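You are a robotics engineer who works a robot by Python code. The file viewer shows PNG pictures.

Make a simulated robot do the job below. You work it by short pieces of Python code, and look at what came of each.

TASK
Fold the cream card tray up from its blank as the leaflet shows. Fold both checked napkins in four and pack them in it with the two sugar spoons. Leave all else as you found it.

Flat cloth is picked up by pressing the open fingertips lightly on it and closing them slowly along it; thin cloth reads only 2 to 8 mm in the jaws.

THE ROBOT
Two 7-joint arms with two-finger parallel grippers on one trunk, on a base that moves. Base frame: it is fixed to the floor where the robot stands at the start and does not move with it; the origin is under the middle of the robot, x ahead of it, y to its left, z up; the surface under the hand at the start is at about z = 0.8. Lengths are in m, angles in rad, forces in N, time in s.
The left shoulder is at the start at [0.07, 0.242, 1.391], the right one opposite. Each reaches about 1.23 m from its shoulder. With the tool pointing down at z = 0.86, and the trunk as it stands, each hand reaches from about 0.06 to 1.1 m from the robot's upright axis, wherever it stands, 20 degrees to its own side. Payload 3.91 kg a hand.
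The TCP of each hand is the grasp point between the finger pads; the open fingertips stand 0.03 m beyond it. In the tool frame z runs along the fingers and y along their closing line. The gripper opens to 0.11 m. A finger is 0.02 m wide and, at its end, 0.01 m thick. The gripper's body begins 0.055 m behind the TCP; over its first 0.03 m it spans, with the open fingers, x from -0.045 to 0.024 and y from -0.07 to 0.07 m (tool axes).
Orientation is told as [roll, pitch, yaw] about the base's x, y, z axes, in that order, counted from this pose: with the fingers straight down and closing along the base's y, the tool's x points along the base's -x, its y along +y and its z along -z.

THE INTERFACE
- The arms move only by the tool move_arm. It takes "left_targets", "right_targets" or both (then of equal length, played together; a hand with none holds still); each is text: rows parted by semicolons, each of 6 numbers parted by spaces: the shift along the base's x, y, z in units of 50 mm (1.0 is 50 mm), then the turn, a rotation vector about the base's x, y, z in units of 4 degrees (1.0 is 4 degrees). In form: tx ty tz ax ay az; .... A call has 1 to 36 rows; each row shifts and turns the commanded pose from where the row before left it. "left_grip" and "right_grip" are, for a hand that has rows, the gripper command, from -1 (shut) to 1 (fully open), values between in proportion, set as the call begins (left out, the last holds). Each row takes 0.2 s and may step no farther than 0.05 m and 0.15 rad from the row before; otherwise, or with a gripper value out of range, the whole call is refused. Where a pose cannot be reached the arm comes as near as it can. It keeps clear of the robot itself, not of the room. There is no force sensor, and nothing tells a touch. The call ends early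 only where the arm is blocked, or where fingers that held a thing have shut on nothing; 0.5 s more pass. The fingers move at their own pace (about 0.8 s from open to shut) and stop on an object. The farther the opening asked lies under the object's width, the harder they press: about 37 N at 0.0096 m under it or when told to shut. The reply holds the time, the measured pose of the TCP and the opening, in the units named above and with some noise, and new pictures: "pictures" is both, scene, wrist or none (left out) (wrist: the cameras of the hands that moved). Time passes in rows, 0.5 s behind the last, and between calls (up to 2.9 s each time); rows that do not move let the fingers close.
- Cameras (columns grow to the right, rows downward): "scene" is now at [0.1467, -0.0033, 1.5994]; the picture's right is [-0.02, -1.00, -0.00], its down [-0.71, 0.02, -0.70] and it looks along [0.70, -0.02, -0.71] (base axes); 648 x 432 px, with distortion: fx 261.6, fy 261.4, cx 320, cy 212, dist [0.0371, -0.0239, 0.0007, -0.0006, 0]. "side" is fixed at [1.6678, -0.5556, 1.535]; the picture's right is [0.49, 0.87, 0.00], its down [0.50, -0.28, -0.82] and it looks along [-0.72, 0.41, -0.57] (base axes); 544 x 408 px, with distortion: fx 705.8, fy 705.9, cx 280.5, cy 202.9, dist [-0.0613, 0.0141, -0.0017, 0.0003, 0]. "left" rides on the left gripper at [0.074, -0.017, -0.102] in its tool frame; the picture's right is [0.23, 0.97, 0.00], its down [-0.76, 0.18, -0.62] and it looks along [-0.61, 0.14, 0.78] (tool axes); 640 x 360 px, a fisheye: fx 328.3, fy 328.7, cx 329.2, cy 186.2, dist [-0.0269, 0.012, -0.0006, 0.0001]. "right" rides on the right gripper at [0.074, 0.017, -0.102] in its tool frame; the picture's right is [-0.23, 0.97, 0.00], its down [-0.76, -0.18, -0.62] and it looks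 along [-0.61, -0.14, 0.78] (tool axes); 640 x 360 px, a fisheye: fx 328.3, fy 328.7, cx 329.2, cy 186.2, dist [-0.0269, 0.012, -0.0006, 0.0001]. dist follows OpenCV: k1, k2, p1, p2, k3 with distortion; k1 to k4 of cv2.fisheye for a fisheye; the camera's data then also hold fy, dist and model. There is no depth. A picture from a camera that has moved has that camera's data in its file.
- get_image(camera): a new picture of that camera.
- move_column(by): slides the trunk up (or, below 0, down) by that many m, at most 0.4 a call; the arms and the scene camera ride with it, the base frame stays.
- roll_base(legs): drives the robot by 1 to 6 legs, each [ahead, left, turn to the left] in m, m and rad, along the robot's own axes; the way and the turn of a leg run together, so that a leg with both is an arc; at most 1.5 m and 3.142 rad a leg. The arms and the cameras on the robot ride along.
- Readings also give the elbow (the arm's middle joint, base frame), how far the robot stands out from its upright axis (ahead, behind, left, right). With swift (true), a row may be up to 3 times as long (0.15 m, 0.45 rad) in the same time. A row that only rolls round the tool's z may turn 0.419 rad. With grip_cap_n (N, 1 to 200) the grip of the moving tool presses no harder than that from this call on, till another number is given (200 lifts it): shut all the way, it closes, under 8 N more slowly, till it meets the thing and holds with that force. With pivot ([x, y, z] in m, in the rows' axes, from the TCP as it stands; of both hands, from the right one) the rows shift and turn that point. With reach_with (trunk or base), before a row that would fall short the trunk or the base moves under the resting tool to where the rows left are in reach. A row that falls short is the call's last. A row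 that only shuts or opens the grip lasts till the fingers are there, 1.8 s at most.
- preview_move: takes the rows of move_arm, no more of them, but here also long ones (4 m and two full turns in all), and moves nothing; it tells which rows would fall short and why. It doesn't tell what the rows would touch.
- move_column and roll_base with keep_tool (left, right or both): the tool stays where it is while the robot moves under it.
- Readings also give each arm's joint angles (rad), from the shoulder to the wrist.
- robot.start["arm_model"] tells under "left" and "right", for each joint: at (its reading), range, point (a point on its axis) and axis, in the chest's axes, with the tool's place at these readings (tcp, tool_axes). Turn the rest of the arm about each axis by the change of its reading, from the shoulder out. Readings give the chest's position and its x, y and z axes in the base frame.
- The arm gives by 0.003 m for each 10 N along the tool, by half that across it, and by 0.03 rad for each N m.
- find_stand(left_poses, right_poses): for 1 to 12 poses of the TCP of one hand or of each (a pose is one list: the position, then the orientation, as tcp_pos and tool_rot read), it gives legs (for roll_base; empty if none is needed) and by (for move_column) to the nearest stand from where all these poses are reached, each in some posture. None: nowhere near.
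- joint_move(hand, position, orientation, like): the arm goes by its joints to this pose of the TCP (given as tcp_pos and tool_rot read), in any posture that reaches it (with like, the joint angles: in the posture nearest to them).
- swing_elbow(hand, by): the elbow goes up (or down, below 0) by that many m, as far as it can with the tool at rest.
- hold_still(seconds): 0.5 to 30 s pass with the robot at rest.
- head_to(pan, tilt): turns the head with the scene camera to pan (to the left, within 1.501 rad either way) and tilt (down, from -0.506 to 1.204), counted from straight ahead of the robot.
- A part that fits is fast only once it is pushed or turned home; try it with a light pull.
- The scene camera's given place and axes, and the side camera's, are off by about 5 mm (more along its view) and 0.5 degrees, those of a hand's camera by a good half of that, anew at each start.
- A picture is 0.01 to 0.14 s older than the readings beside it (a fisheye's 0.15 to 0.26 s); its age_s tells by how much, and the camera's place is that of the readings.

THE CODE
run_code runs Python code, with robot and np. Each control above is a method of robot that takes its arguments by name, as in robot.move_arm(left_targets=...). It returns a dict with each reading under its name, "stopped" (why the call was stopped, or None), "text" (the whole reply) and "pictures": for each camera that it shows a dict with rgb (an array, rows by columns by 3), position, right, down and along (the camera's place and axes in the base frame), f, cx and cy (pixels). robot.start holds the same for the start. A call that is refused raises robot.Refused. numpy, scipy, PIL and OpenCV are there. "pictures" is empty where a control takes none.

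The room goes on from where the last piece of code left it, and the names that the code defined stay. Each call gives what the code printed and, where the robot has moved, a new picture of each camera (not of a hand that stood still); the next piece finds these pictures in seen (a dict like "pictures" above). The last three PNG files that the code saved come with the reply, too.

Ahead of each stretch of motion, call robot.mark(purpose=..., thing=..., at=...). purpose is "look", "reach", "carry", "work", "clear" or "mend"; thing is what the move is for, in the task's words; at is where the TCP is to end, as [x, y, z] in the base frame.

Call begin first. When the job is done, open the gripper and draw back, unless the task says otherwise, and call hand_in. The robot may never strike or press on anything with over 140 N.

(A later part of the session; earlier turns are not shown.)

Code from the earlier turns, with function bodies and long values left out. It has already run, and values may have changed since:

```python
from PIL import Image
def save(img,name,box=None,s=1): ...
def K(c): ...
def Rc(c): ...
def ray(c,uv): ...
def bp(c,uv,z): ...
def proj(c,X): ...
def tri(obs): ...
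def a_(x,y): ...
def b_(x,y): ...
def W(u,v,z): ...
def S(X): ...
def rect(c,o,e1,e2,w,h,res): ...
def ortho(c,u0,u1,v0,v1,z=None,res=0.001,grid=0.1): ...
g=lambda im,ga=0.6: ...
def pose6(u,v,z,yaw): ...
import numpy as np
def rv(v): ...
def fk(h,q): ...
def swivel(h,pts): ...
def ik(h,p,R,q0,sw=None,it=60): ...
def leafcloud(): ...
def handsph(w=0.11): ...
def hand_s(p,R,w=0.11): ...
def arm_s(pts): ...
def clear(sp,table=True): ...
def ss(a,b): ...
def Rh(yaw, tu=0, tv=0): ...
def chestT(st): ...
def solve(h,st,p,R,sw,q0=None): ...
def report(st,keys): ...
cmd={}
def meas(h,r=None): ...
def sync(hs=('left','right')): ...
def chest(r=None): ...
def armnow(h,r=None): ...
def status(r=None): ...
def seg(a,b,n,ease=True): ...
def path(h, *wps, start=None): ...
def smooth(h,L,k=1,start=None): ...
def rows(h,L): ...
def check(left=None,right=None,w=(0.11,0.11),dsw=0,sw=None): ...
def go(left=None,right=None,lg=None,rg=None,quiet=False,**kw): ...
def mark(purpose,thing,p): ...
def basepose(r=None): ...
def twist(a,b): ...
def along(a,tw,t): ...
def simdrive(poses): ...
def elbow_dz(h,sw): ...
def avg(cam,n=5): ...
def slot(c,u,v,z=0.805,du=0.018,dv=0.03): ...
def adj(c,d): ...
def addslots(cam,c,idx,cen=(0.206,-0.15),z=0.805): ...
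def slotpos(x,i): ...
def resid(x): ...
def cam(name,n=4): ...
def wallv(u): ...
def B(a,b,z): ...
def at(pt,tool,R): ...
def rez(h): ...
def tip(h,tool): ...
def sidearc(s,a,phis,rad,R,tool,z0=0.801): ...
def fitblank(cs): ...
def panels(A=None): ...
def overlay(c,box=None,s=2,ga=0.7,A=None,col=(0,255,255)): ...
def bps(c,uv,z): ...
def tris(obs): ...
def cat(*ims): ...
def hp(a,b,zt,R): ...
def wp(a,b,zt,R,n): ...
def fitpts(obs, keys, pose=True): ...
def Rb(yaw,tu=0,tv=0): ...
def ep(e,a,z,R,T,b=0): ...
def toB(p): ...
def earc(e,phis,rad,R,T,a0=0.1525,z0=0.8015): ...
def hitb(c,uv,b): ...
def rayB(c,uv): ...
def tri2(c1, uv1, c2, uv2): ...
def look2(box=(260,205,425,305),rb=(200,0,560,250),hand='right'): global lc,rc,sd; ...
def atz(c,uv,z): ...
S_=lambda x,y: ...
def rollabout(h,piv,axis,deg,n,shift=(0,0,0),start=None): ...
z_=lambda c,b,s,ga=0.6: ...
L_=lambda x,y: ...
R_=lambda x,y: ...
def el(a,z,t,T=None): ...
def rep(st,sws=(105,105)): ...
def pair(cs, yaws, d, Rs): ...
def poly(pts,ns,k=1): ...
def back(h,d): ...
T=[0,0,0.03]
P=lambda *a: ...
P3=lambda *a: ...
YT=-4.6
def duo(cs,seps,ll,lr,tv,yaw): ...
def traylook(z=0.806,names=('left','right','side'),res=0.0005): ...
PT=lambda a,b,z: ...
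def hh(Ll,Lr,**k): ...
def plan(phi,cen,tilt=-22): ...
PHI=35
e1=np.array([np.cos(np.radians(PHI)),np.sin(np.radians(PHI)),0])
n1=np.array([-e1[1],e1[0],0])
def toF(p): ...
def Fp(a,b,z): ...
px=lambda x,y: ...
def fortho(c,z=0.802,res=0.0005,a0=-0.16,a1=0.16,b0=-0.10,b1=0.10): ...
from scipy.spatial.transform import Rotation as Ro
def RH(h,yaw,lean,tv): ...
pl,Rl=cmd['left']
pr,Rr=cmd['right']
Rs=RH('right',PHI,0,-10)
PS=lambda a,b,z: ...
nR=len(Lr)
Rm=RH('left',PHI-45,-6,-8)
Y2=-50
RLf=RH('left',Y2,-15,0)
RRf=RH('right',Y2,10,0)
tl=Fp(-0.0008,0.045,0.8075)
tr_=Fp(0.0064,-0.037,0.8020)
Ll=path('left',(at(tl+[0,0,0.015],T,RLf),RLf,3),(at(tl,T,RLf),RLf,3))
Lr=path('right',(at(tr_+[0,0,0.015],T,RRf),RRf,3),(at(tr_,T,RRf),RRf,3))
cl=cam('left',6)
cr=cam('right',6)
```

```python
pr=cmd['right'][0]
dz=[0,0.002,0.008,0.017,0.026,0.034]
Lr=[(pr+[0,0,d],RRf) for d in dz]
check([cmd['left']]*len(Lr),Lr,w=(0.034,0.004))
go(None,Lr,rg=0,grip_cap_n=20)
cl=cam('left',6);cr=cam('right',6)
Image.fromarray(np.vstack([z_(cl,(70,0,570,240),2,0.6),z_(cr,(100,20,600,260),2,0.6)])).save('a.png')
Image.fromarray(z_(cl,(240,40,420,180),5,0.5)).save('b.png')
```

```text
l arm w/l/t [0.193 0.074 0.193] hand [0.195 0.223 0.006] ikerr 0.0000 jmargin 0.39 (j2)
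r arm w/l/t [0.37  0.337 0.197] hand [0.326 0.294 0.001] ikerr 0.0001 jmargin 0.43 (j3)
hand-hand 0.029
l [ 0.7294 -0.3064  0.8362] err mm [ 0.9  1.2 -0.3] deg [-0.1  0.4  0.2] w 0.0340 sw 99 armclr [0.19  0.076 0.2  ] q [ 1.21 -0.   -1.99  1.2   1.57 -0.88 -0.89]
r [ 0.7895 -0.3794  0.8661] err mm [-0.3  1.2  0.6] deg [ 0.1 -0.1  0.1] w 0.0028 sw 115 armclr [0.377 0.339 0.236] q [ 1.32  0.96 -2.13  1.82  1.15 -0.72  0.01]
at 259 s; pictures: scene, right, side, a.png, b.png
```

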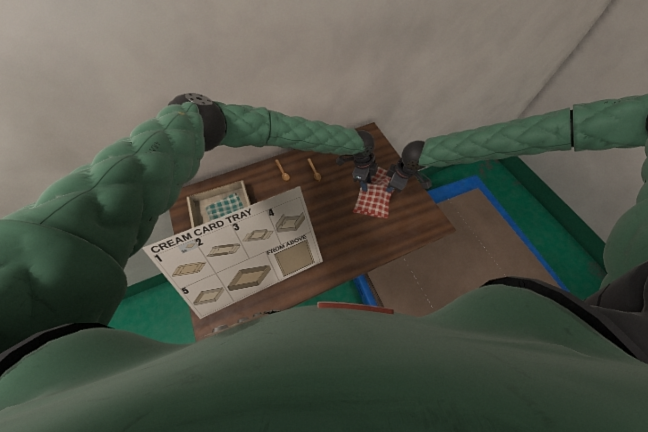

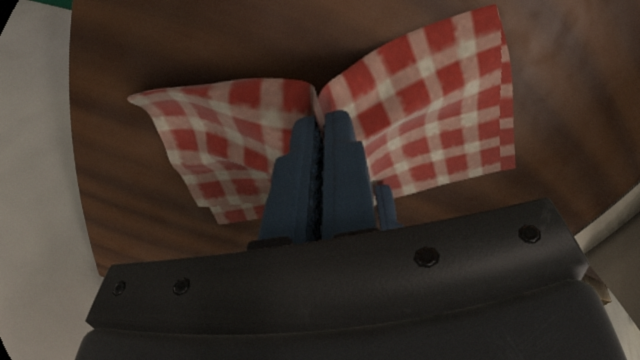

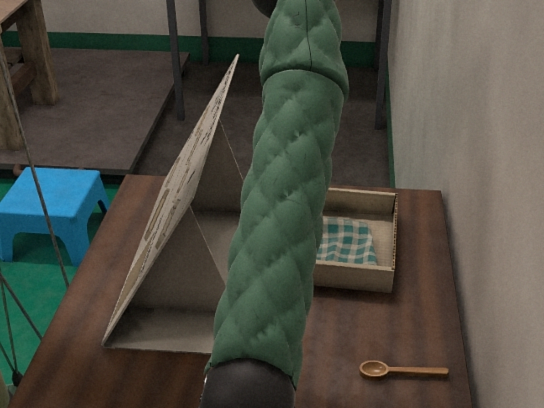

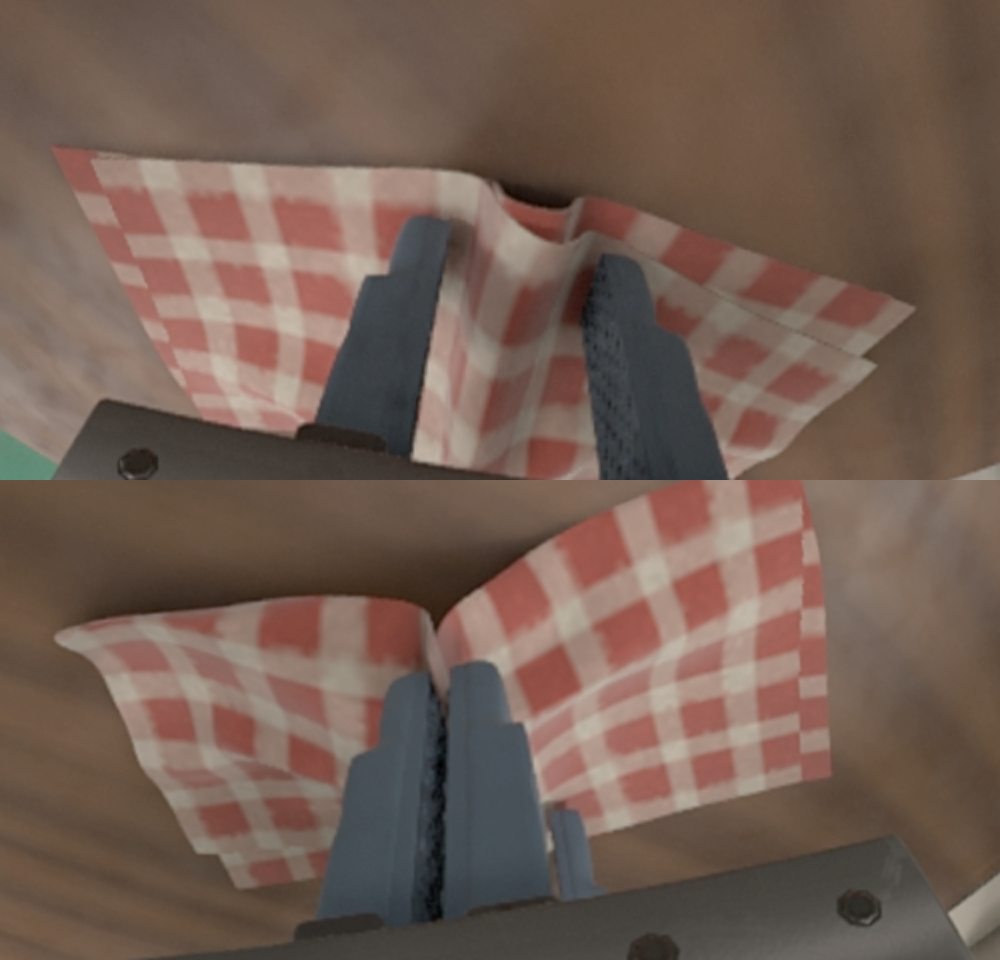

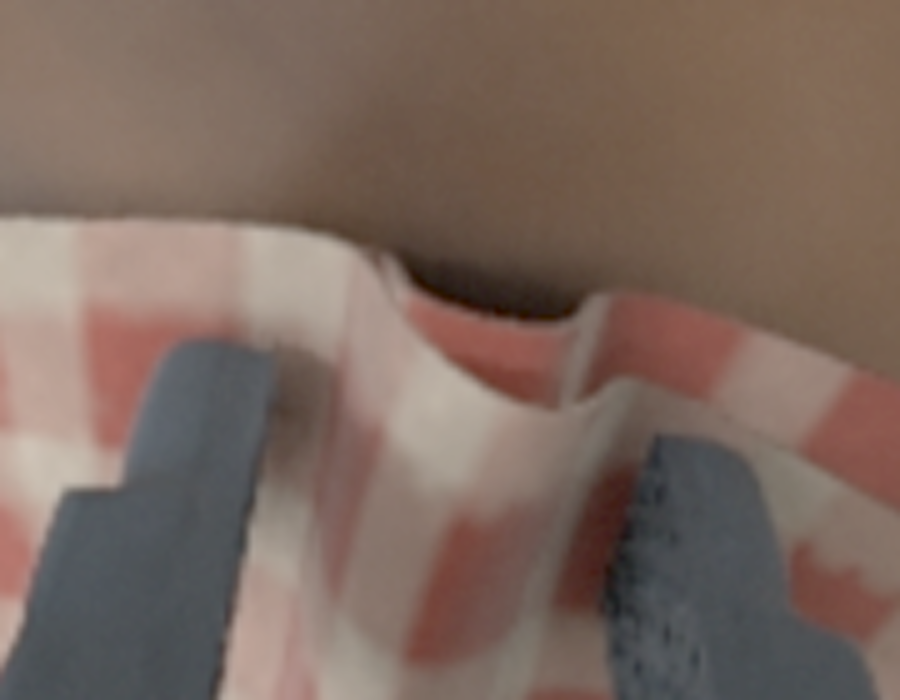

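```python
pr=cmd['right'][0];pl=cmd['left'][0]
Lr=[(pr+[0,0,d],RRf) for d in (0.003,0.006,0.006)]
Ll=[(pl+n1*(-d)+e1*0.0005+[0,0,-d],RLf) for d in (0.001,0.002,0.002)]
go(Ll,Lr,lg=0.034,rg=0,quiet=True)
go([cmd['left']]*5,None,lg=0,grip_cap_n=15)
cl=cam('left',6)
Image.fromarray(np.vstack([z_(cl,(70,0,570,240),1.8,0.6),z_(cl,(240,40,420,180),5,0.5)])).save('b.png')
```

```text
l [ 0.731  -0.3074  0.8349] err mm [0.9 1.6 0.4] deg [-0.3  0.6  0.1] w 0.0032 sw 98 armclr [0.192 0.075 0.197] q [ 1.2  -0.01 -1.99  1.19  1.57 -0.89 -0.89]
r [ 0.7895 -0.3791  0.872 ] err mm [-0.3  1.6  0.5] deg [ 0.1 -0.1  0.1] w 0.0028 sw 115 armclr [0.376 0.339 0.243] q [ 1.33  0.97 -2.12  1.83  1.16 -0.73  0.01]
at 263 s; pictures: scene, right, left, side, b.png
```

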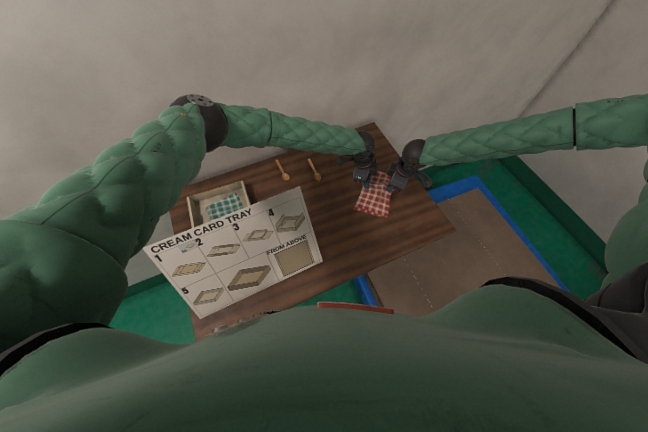

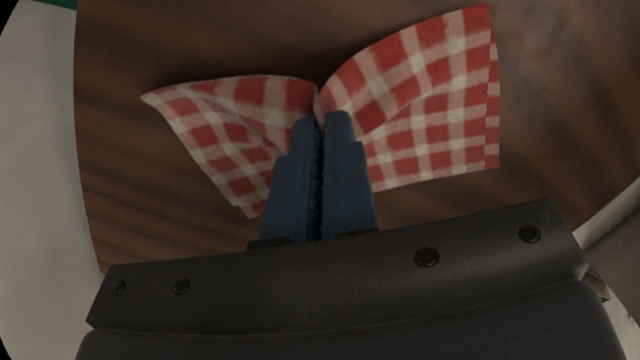

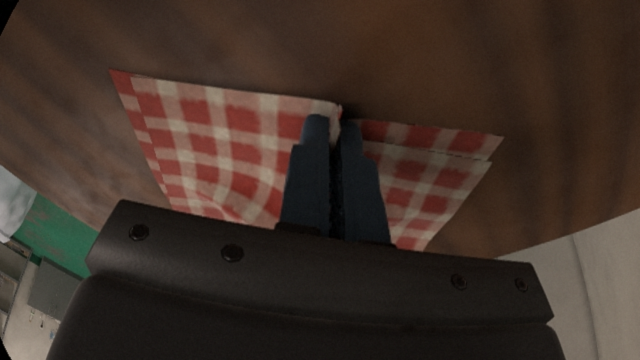

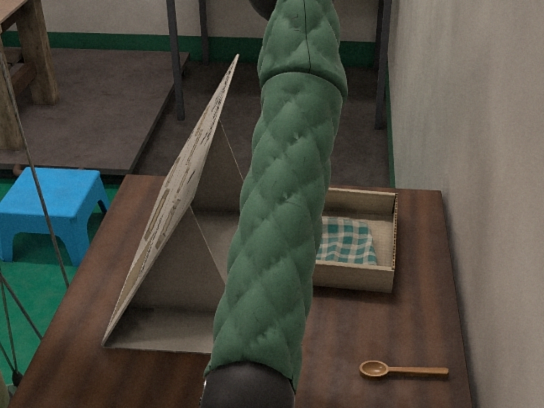

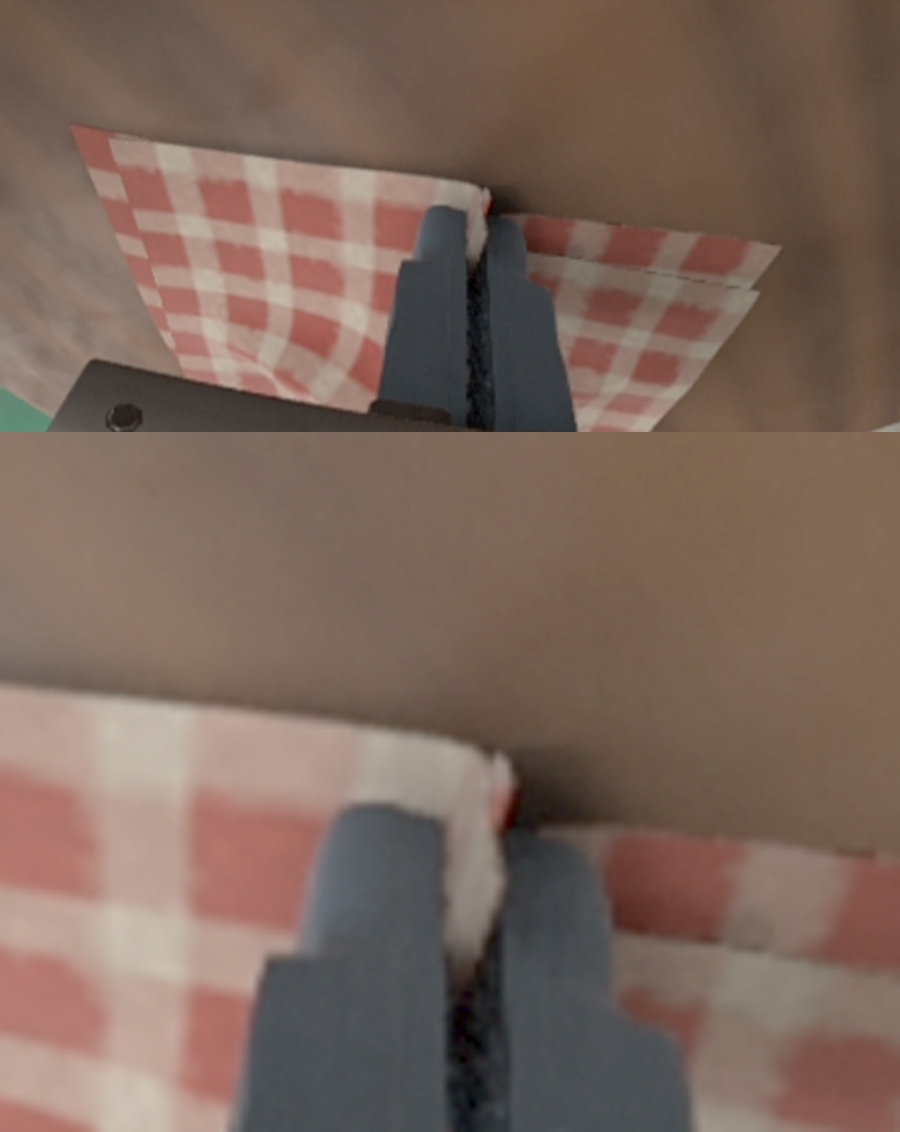

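```python
tl0=cmd['left'][0]+cmd['left'][1]@T;tr0=cmd['right'][0]+cmd['right'][1]@T
print(tl0,tr0,np.linalg.norm(tl0-tr0))
SEP=0.088
ey=np.array([np.cos(np.radians(Y2)),np.sin(np.radians(Y2)),0])
cA=tr0-ey*SEP/2+[0,0,0.012]
A0,B0=duo([cA],SEP,-9,9,0,Y2)
Ll=path('left',(A0[0][0],A0[0][1],4));Lr=path('right',(B0[0][0],B0[0][1],4))
cs_=poly([cA,cA+[-0.004,0.004,0.10],(0.68,-0.255,1.0),(0.52,-0.215,1.0)],[5,4,5],1)
n=len(cs_);I=lambda x,y:np.interp(np.arange(1,n+1),x,y)
A1,B1=duo(cs_,SEP,-9,9,0,I([0,5,n],[Y2,Y2,-10]))
check(Ll+A1,Lr+B1,w=(0.005,0.005),dsw=0)
mark('carry','red checked napkin',(0.145,-0.145,0.85))
go(Ll+A1,Lr+B1,lg=0,rg=0,grip_cap_n=20)
cl=cam('left',4);cr=cam('right',4);cs=cam('scene',8);cd=cam('side',6)
Image.fromarray(np.vstack([z_(cl,(100,0,600,240),2,0.6),z_(cr,(100,0,600,240),2,0.6)])).save('a.png')
Image.fromarray(cat(z_(cs,(260,110,360,210),7,0.7),z_(cd,(260,268,400,408),5,0.6))).save('c.png')
```

```text
[ 0.7351 -0.3149  0.8055] [ 0.7865 -0.3766  0.842 ] 0.08818809443456639
l arm w/l/t [0.119 0.08  0.204] hand [0.128 0.096 0.016] ikerr 0.0001 jmargin 0.39 (j2)
r arm w/l/t [0.195 0.221 0.239] hand [0.148 0.137 0.044] ikerr 0.0000 jmargin 0.34 (j3)
hand-hand 0.022
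l [ 0.4728 -0.2051  1.0301] err mm [0.7 1.4 0.5] deg [-0.3  0.5 -0.1] w 0.0030 sw 108 armclr [0.113 0.186 0.395] q [ 1.55  0.51 -2.05  1.84  1.41 -0.95 -0.04]
r [ 0.5675 -0.2225  1.0304] err mm [-0.4  1.   0.8] deg [-0.1  0.2  0.1] w 0.0028 sw 107 armclr [0.203 0.219 0.395] q [ 1.52  0.59 -2.01  1.81  1.48 -0.98 -0.51]
at 268 s; pictures: scene, right, left, side, a.png, c.png
```

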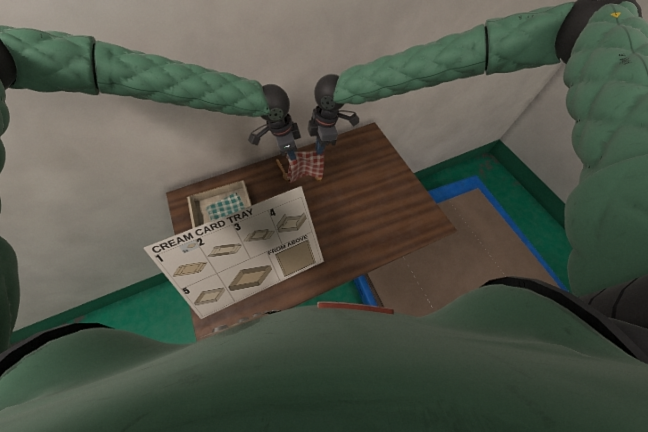

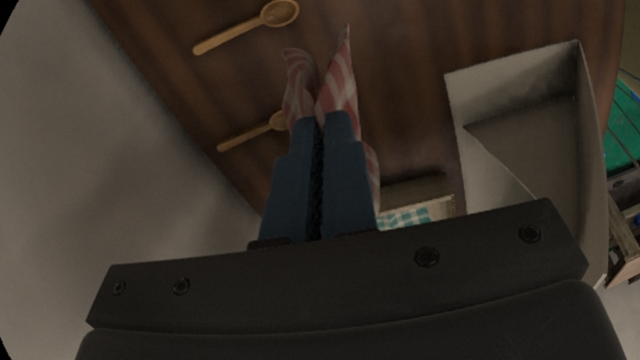

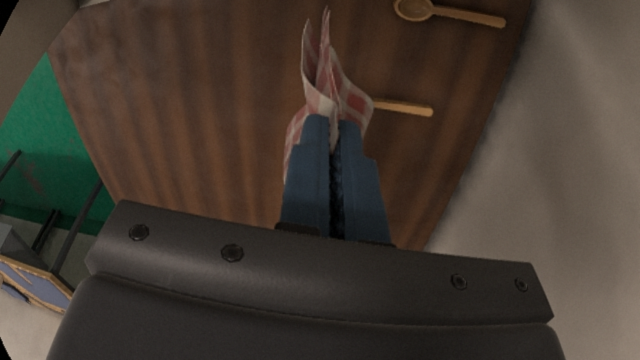

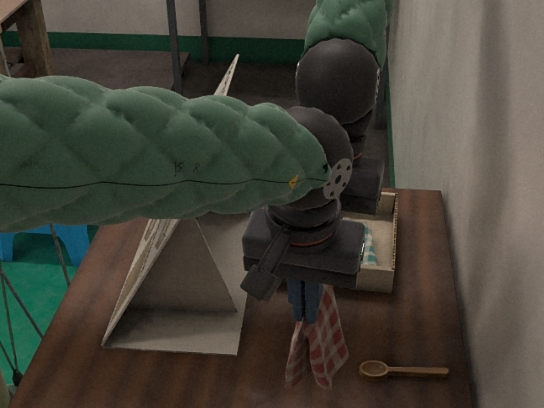

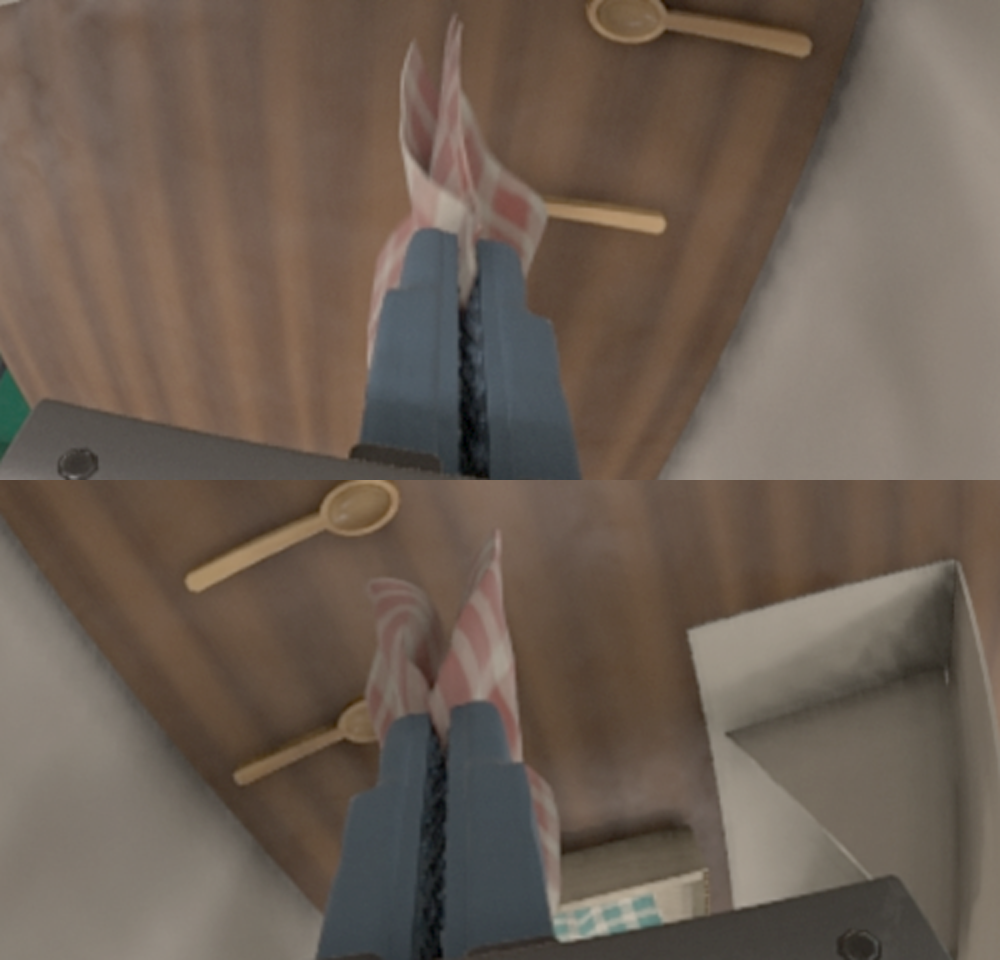

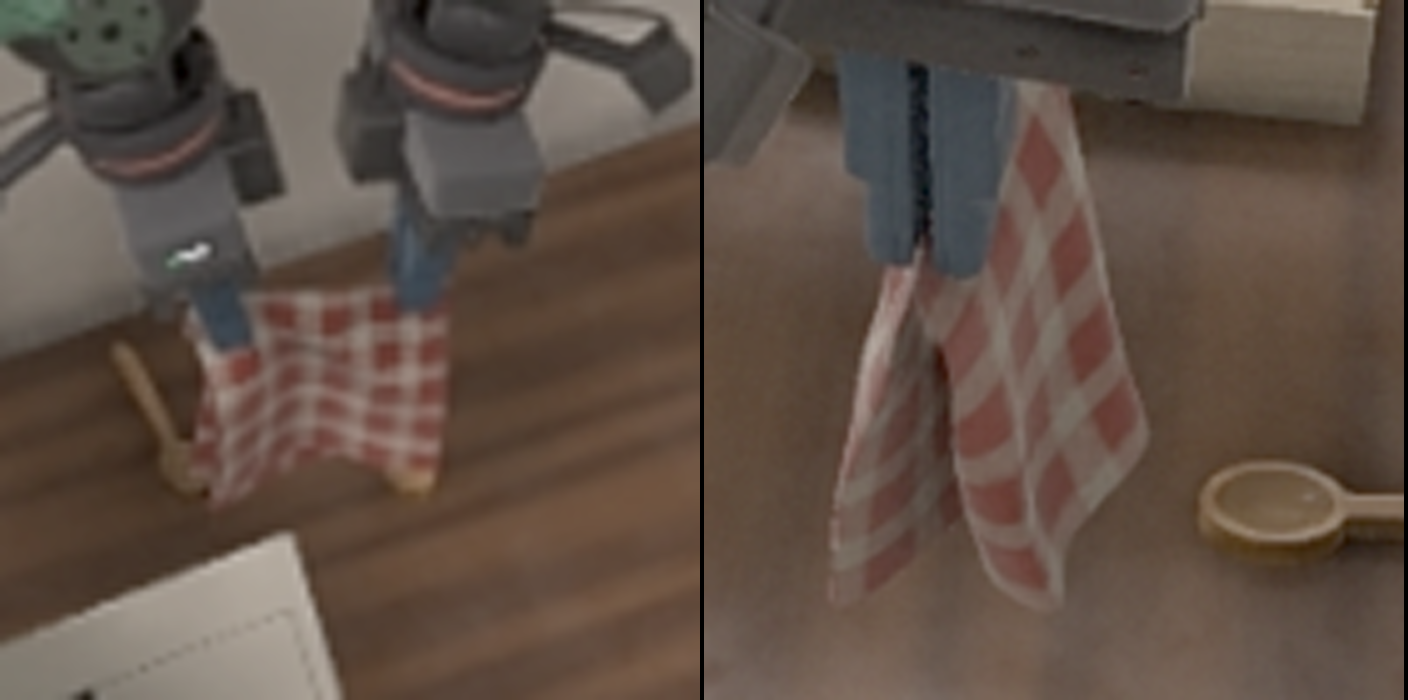

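```python
c1=cs_[-1]
c2=poly([c1,(0.30,-0.24,0.998),B(0.003,-0.119,0.985),B(0.003,-0.119,0.942)],[6,4,3],1)
n=len(c2);I=lambda x,y:np.interp(np.arange(1,n+1),x,y)
A2,B2=duo(c2,SEP,I([0,6],[-9,-7]),9,I([0,10,n],[0,26,28]),I([0,6],[-10,YT]))
check(A2,B2,w=(0.005,0.005),dsw=-8)
go(A2,B2)
cl=cam('left',4);cr=cam('right',4);cd=cam('side',6)
Image.fromarray(np.vstack([z_(cl,(100,0,600,240),2,0.6),z_(cr,(100,0,600,240),2,0.6)])).save('a.png')
Image.fromarray(z_(cd,(200,100,420,320),4,0.6)).save('c.png')
```

```text
l arm w/l/t [0.128 0.123 0.305] hand [0.128 0.041 0.136] ikerr 0.0000 jmargin 0.46 (j4)
r arm w/l/t [0.158 0.107 0.303] hand [0.139 0.032 0.136] ikerr 0.0000 jmargin 0.46 (j2)
hand-hand 0.018
l [ 0.1343 -0.2907  0.9688] err mm [1.1 1.8 0.5] deg [-0.2  0.4 -0.2] w 0.0030 sw 113 armclr [0.171 0.127 0.315] q [ 1.46  1.06 -2.17  2.01  1.75 -1.05 -0.5 ]
r [ 0.2296 -0.2988  0.9688] err mm [0.4 1.5 0.6] deg [ 0.2 -0.1  0.2] w 0.0028 sw 97 armclr [0.185 0.106 0.309] q [ 1.32  0.08 -1.94  1.58  1.83 -1.19 -0.39]
at 272 s; pictures: scene, right, left, side, a.png, c.png
```

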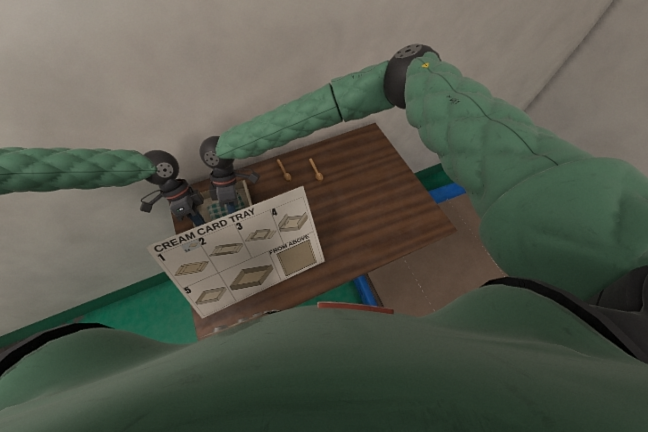

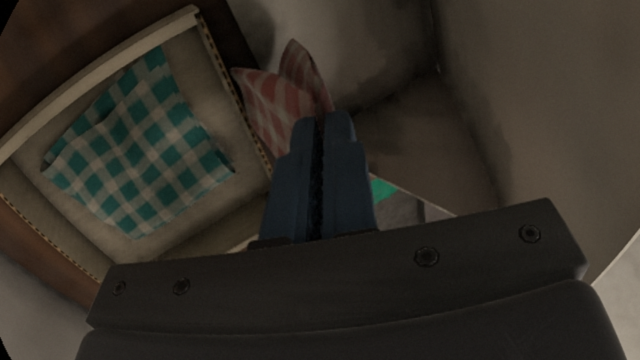

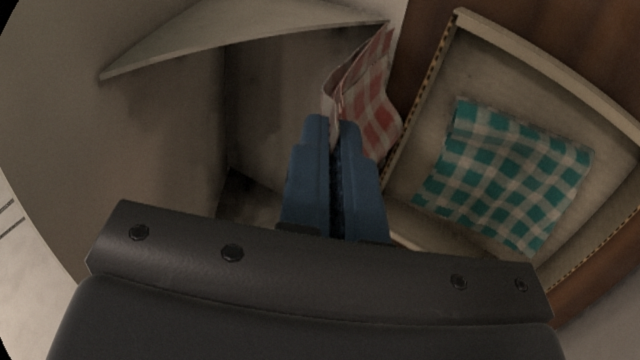

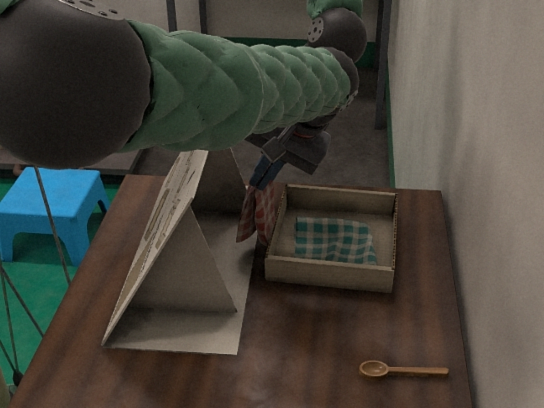

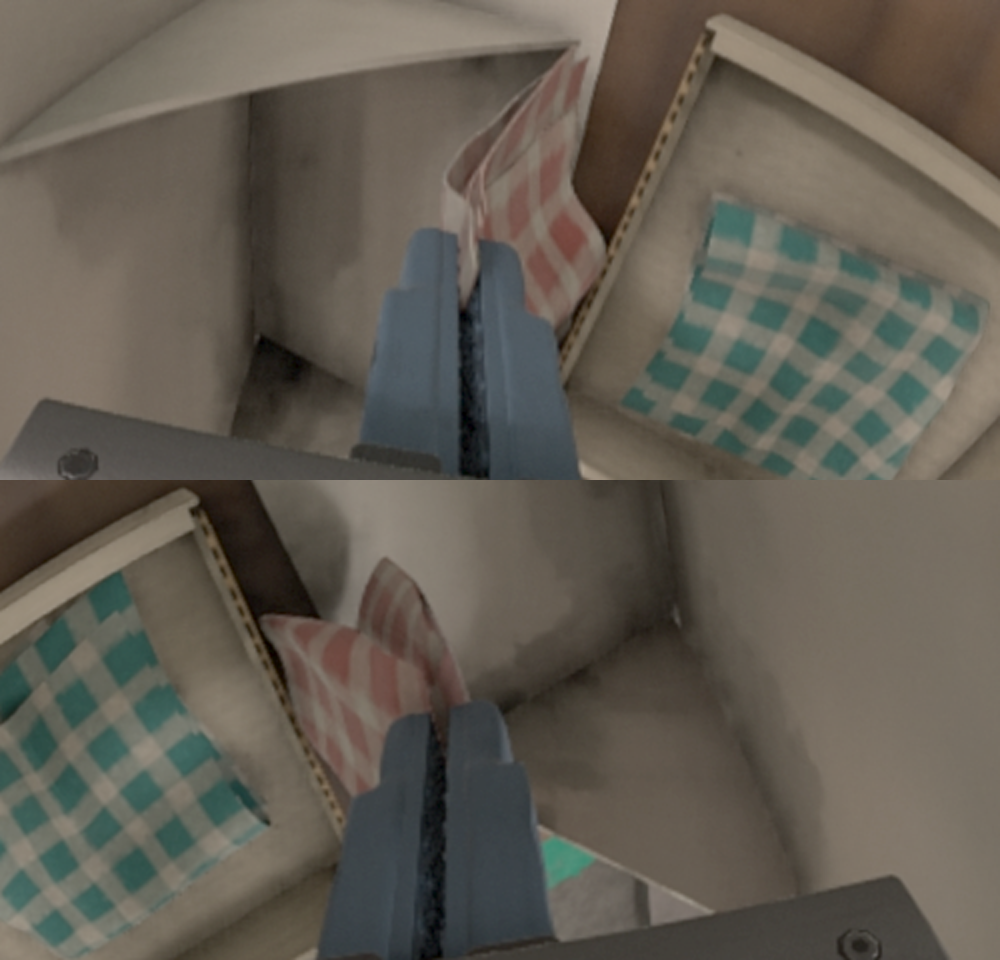

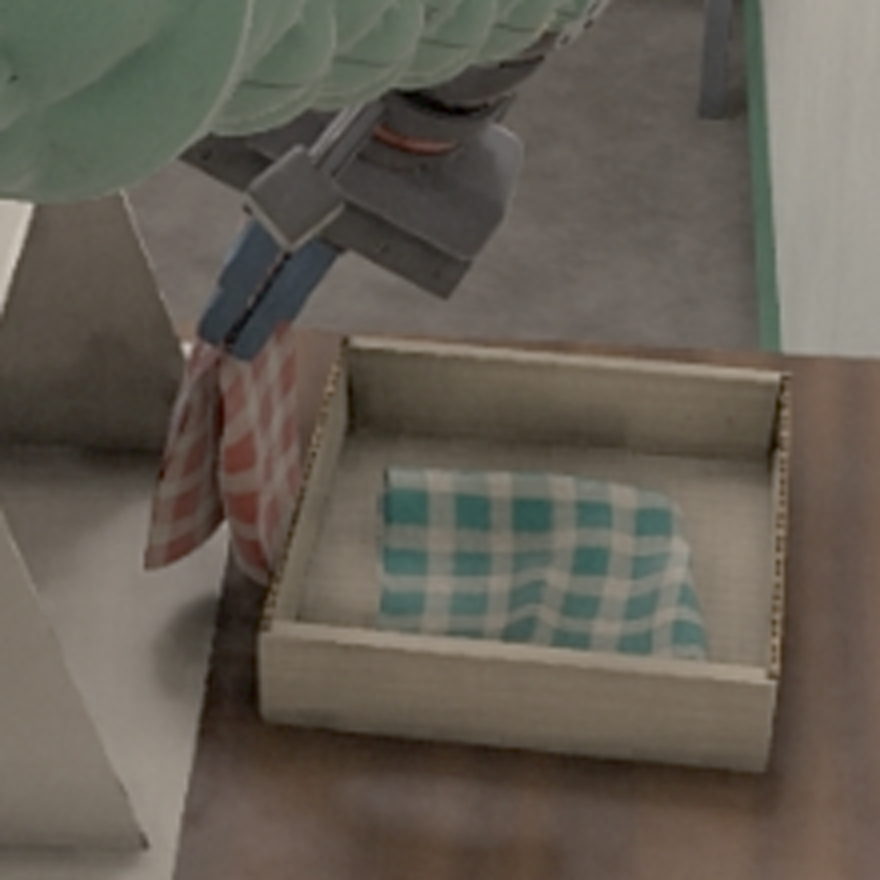

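```python
for z in (0.825,0.84):
    print(z,[np.round(toB(bps(c,q,z)),3) for c,q in ((cl,(388,22)),(cl,(395,28)),(cr,(231,69)),(cr,(293,39)))])
```

```text
0.825 [array([-0.071, -0.141,  0.825]), array([-0.069, -0.135,  0.825]), array([ 0.049, -0.105,  0.825]), array([ 0.049, -0.157,  0.825])]
0.84 [array([-0.075, -0.137,  0.84 ]), array([-0.073, -0.131,  0.84 ]), array([ 0.055, -0.103,  0.84 ]), array([ 0.055, -0.152,  0.84 ])]
at 272 s; pictures: none, as the robot has not moved
```

```python
c3=poly([c2[-1],B(0.010,-0.05,0.892),B(0.012,0.0,0.853),B(0.012,0.044,0.8215)],[5,4,5],1)
n=len(c3)
A3,B3=duo(c3,SEP,-7,9,np.interp(np.arange(1,n+1),[0,5,n],[28,22,10]),YT)
check(A3,B3,w=(0.005,0.005))
mark('carry','red checked napkin',A3[-1][0])
go(A3,B3)
cl=cam('left',4);cr=cam('right',4);cd=cam('side',6)
Image.fromarray(np.vstack([z_(cl,(70,0,570,240),2,0.6),z_(cr,(100,0,600,240),2,0.6)])).save('a.png')
Image.fromarray(z_(cd,(230,130,420,310),5,0.6)).save('c.png')
```

```text
l arm w/l/t [0.072 0.134 0.214] hand [0.052 0.057 0.019] ikerr 0.0001 jmargin 0.42 (j3)
r arm w/l/t [0.089 0.083 0.207] hand [0.059 0.048 0.019] ikerr 0.0000 jmargin 0.37 (j2)
hand-hand 0.018
l [ 0.1558 -0.1382  0.8513] err mm [1.2 1.3 0.5] deg [-0.3  0.2 -0.1] w 0.0030 sw 118 armclr [0.076 0.172 0.222] q [ 1.36  0.88 -2.17  1.67  1.58 -0.81 -0.56]
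r [ 0.251  -0.1462  0.8517] err mm [0.4 1.1 1. ] deg [ 0.1 -0.2  0.2] w 0.0028 sw 100 armclr [0.094 0.092 0.215] q [ 1.23 -0.04 -2.    1.18  1.64 -1.02 -0.61]
at 275 s; pictures: scene, right, left, side, a.png, c.png
```

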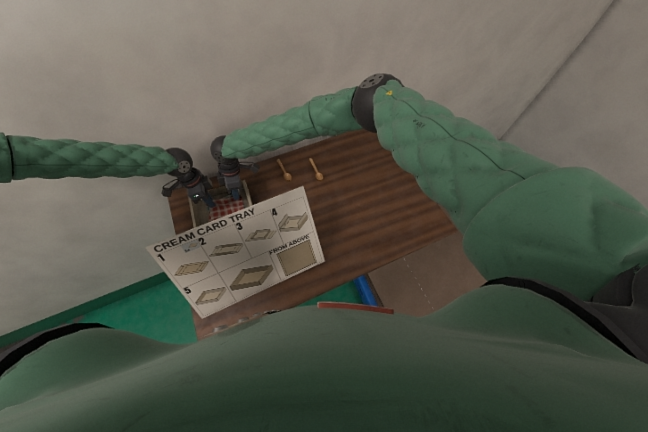

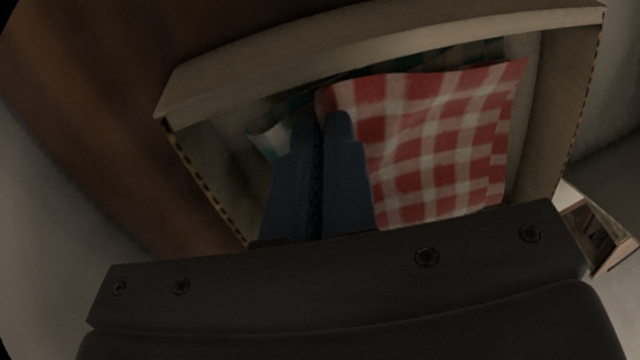

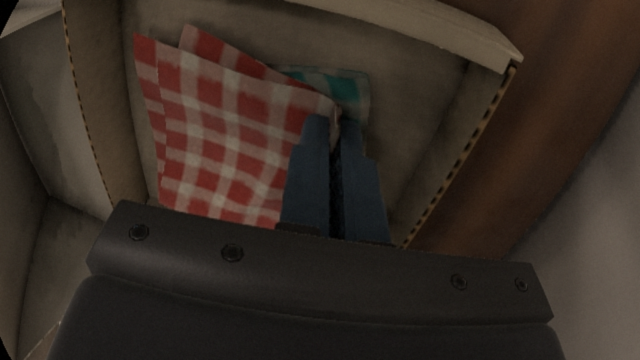

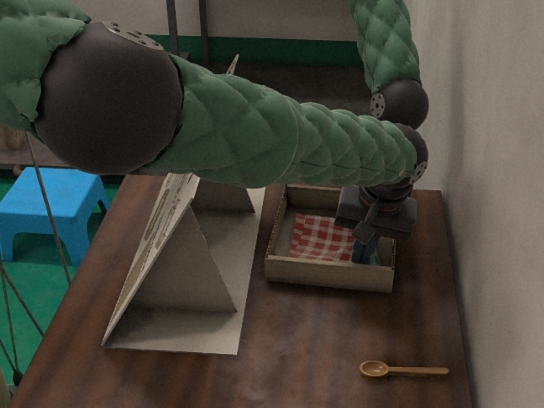

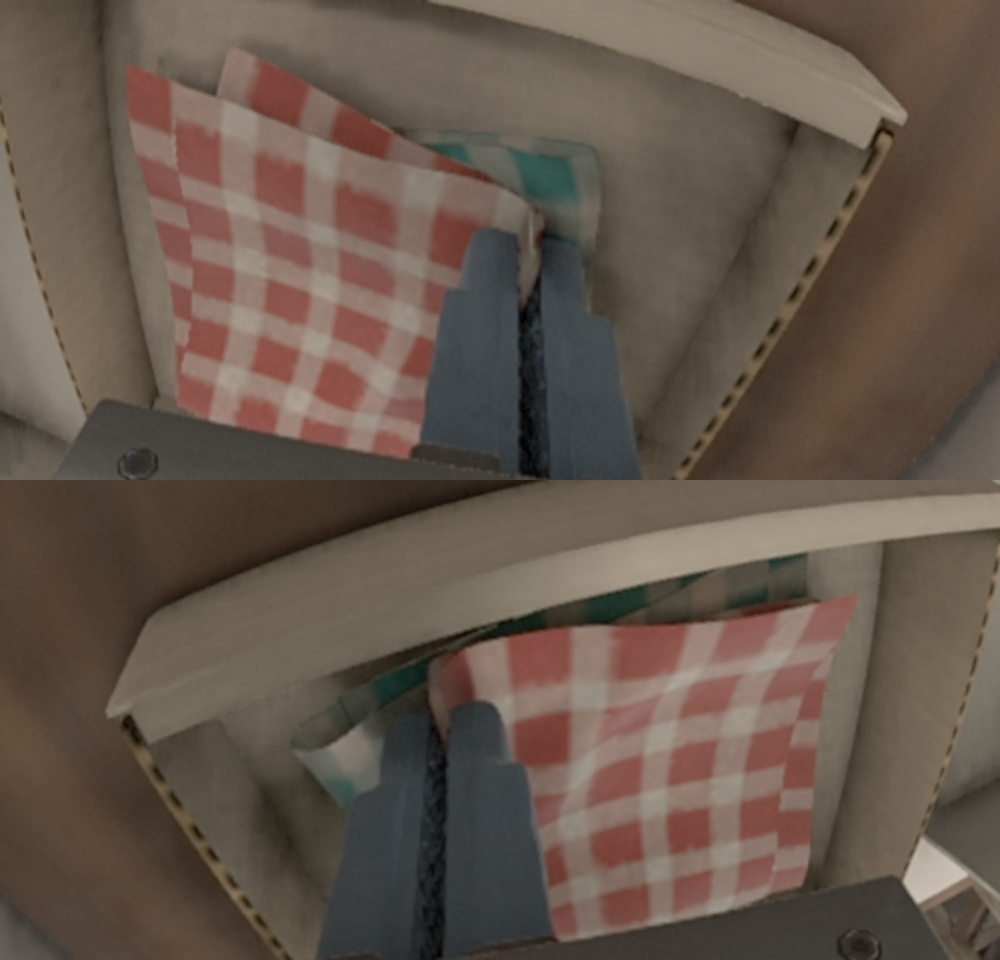

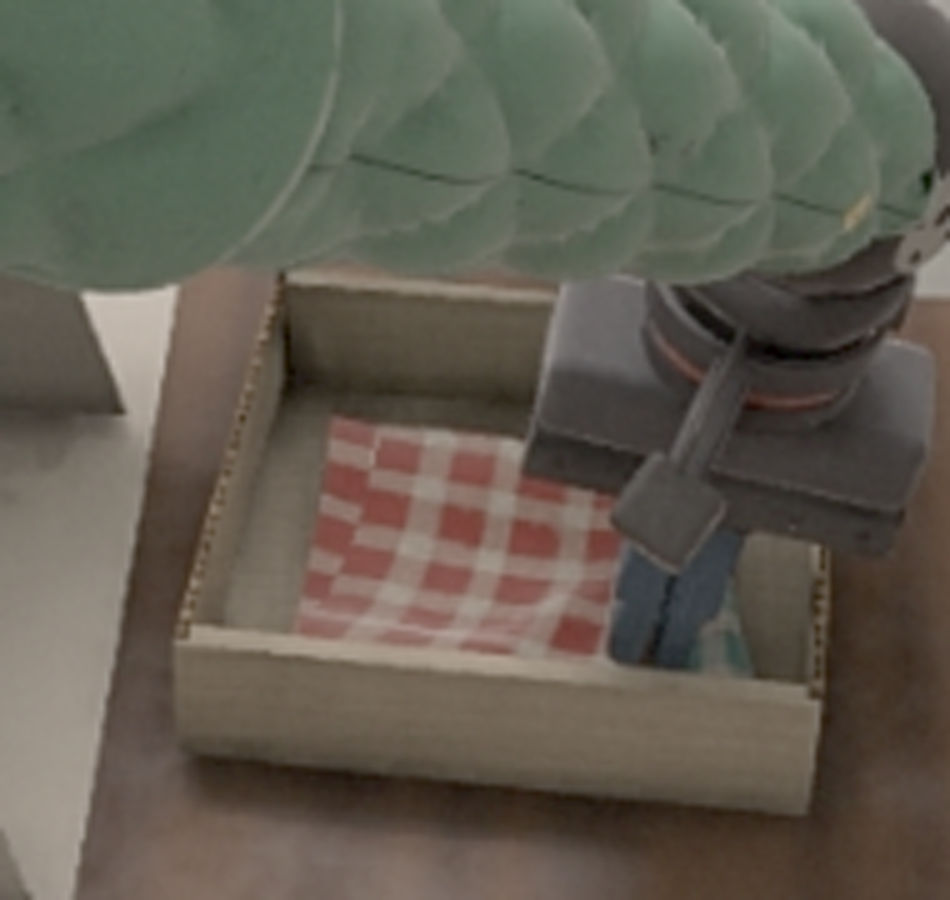

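```python
c4=poly([c3[-1],B(0.012,0.046,0.8225),B(0.012,0.056,0.832),B(0.012,0.064,0.846),B(0.012,0.068,0.865),B(0.03,0.045,0.91)],[2,2,2,1,2],0)
n=len(c4);I=lambda x,y:np.interp(np.arange(1,n+1),x,y)
A4,B4=duo(c4,I([0,6,n],[SEP,SEP,0.12]),-7,9,I([0,3,7,n],[10,10,5,0]),YT)
R90=Rh(90)
Ll=path('left',(at([0.23,-0.15,0.94],T,Rh(20,-4)),Rh(20,-4),4),(at([0.456,-0.10,0.885],T,R90),R90,11),start=A4[-1])
Lr=path('right',(at([0.42,-0.16,0.94],T,Rh(150,4)),Rh(150,4),4),(at([0.645,-0.15,0.90],T,R90),R90,11),start=B4[-1])
Ll=A4+smooth('left',Ll,1,start=A4[-1]);Lr=B4+smooth('right',Lr,1,start=B4[-1])
check(Ll,Lr,w=(0.022,0.022));print(len(Ll))
```

```text
l arm w/l/t [0.056 0.174 0.216] hand [0.038 0.142 0.018] ikerr 0.0001 jmargin 0.29 (j3)
r arm w/l/t [0.082 0.09  0.208] hand [0.046 0.133 0.018] ikerr 0.0001 jmargin 0.35 (j2)
hand-hand 0.018
24
at 275 s; pictures: none, as the robot has not moved
```

```python
mark('clear','red checked napkin',A4[-1][0])
go(A4,B4,lg=0.02,rg=0.02,quiet=True)
Image.fromarray(traylook(z=0.811,names=('left','right','side'),res=0.0005)).save('a.png')
cl=cam('left',4);cr=cam('right',4)
Image.fromarray(np.vstack([z_(cl,(70,0,570,240),2,0.6),z_(cr,(100,0,600,240),2,0.6)])).save('b.png')
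```

```text
at 278 s; pictures: scene, right, left, side, a.png, b.png
```

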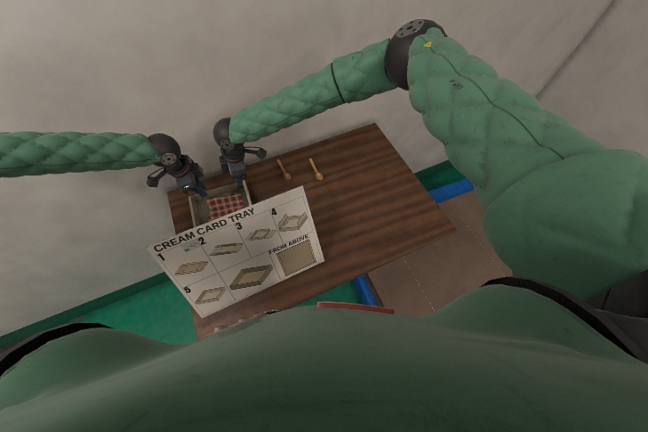

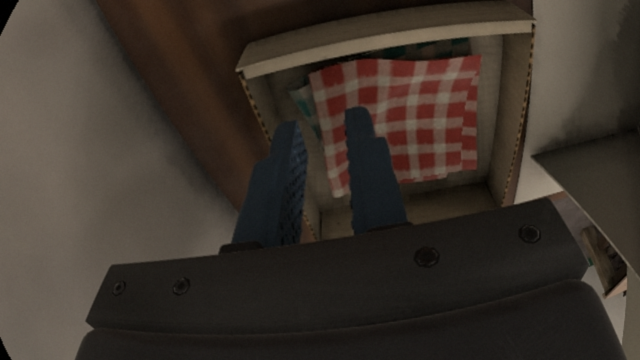

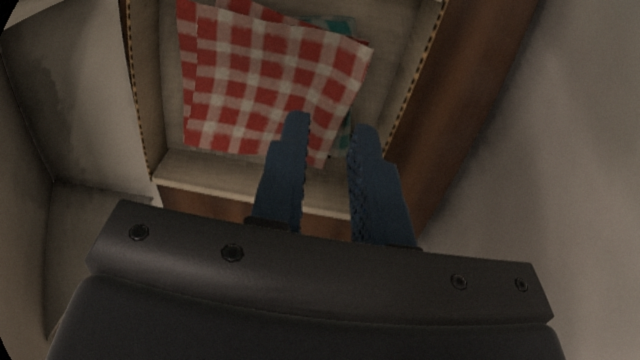

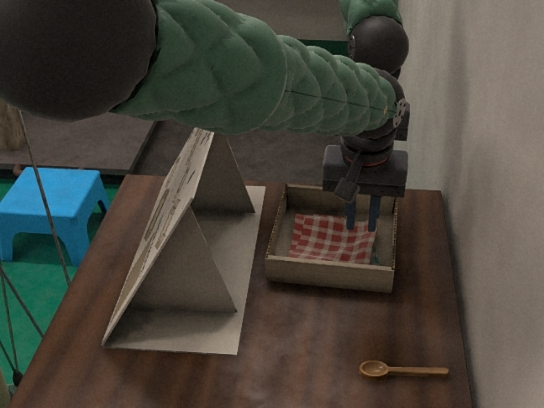

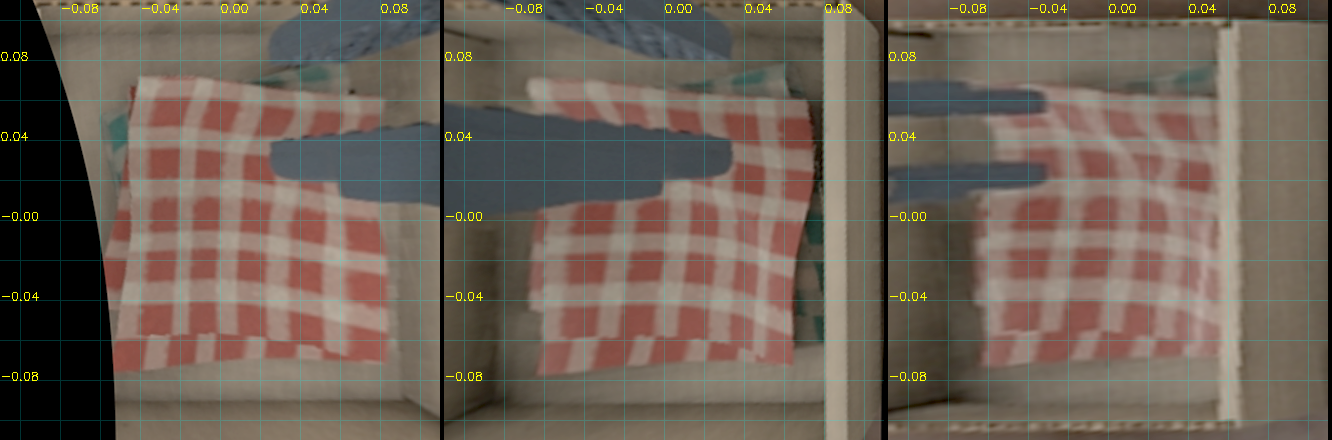

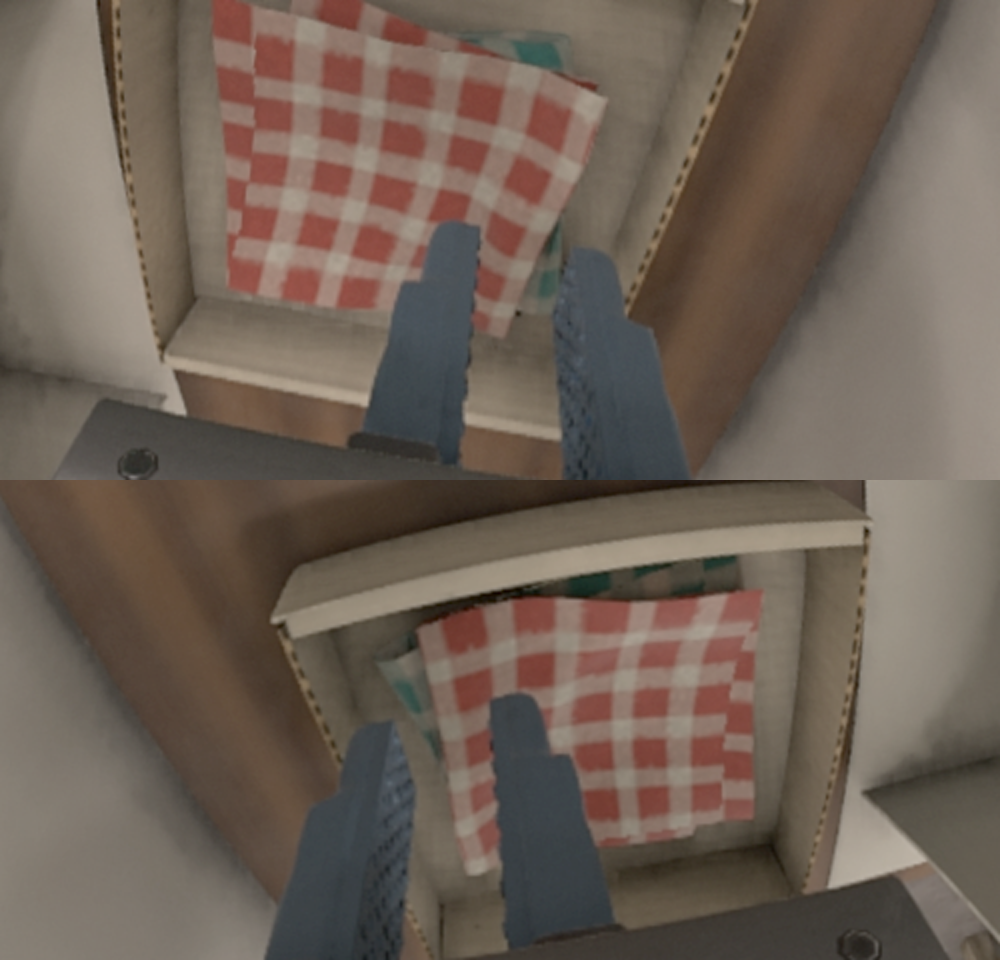

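```python
mark('reach','sugar spoons',at([0.456,-0.092,0.802],T,R90))
go(Ll[len(A4):],Lr[len(A4):],lg=0.035,rg=0.035)
cl=cam('left',8);cr=cam('right',8);cd=cam('side',4)
a=ortho(cl,0.42,0.62,-0.23,-0.01,z=0.804,res=0.0004,grid=0.02);b=ortho(cr,0.42,0.62,-0.23,-0.01,z=0.804,res=0.0004,grid=0.02)
Image.fromarray(cat(g(a,0.7),g(b,0.7))).save('a.png')
```

```text
l [ 0.457  -0.0995  0.9149] err mm [ 1.   0.5 -0.1] deg [-0.4 -0.3  0.1] w 0.0350 sw 100 armclr [0.062 0.204 0.282] q [ 1.3   0.47 -1.89  1.48  1.34 -1.11  1.44]
r [ 0.645  -0.1487  0.9309] err mm [-0.   1.3  0.9] deg [-0.1 -0.1  0.1] w 0.0348 sw 112 armclr [0.125 0.245 0.302] q [ 1.45  0.48 -2.09  1.48  1.49 -0.99  0.72]
at 282 s; pictures: scene, right, left, side, a.png
```

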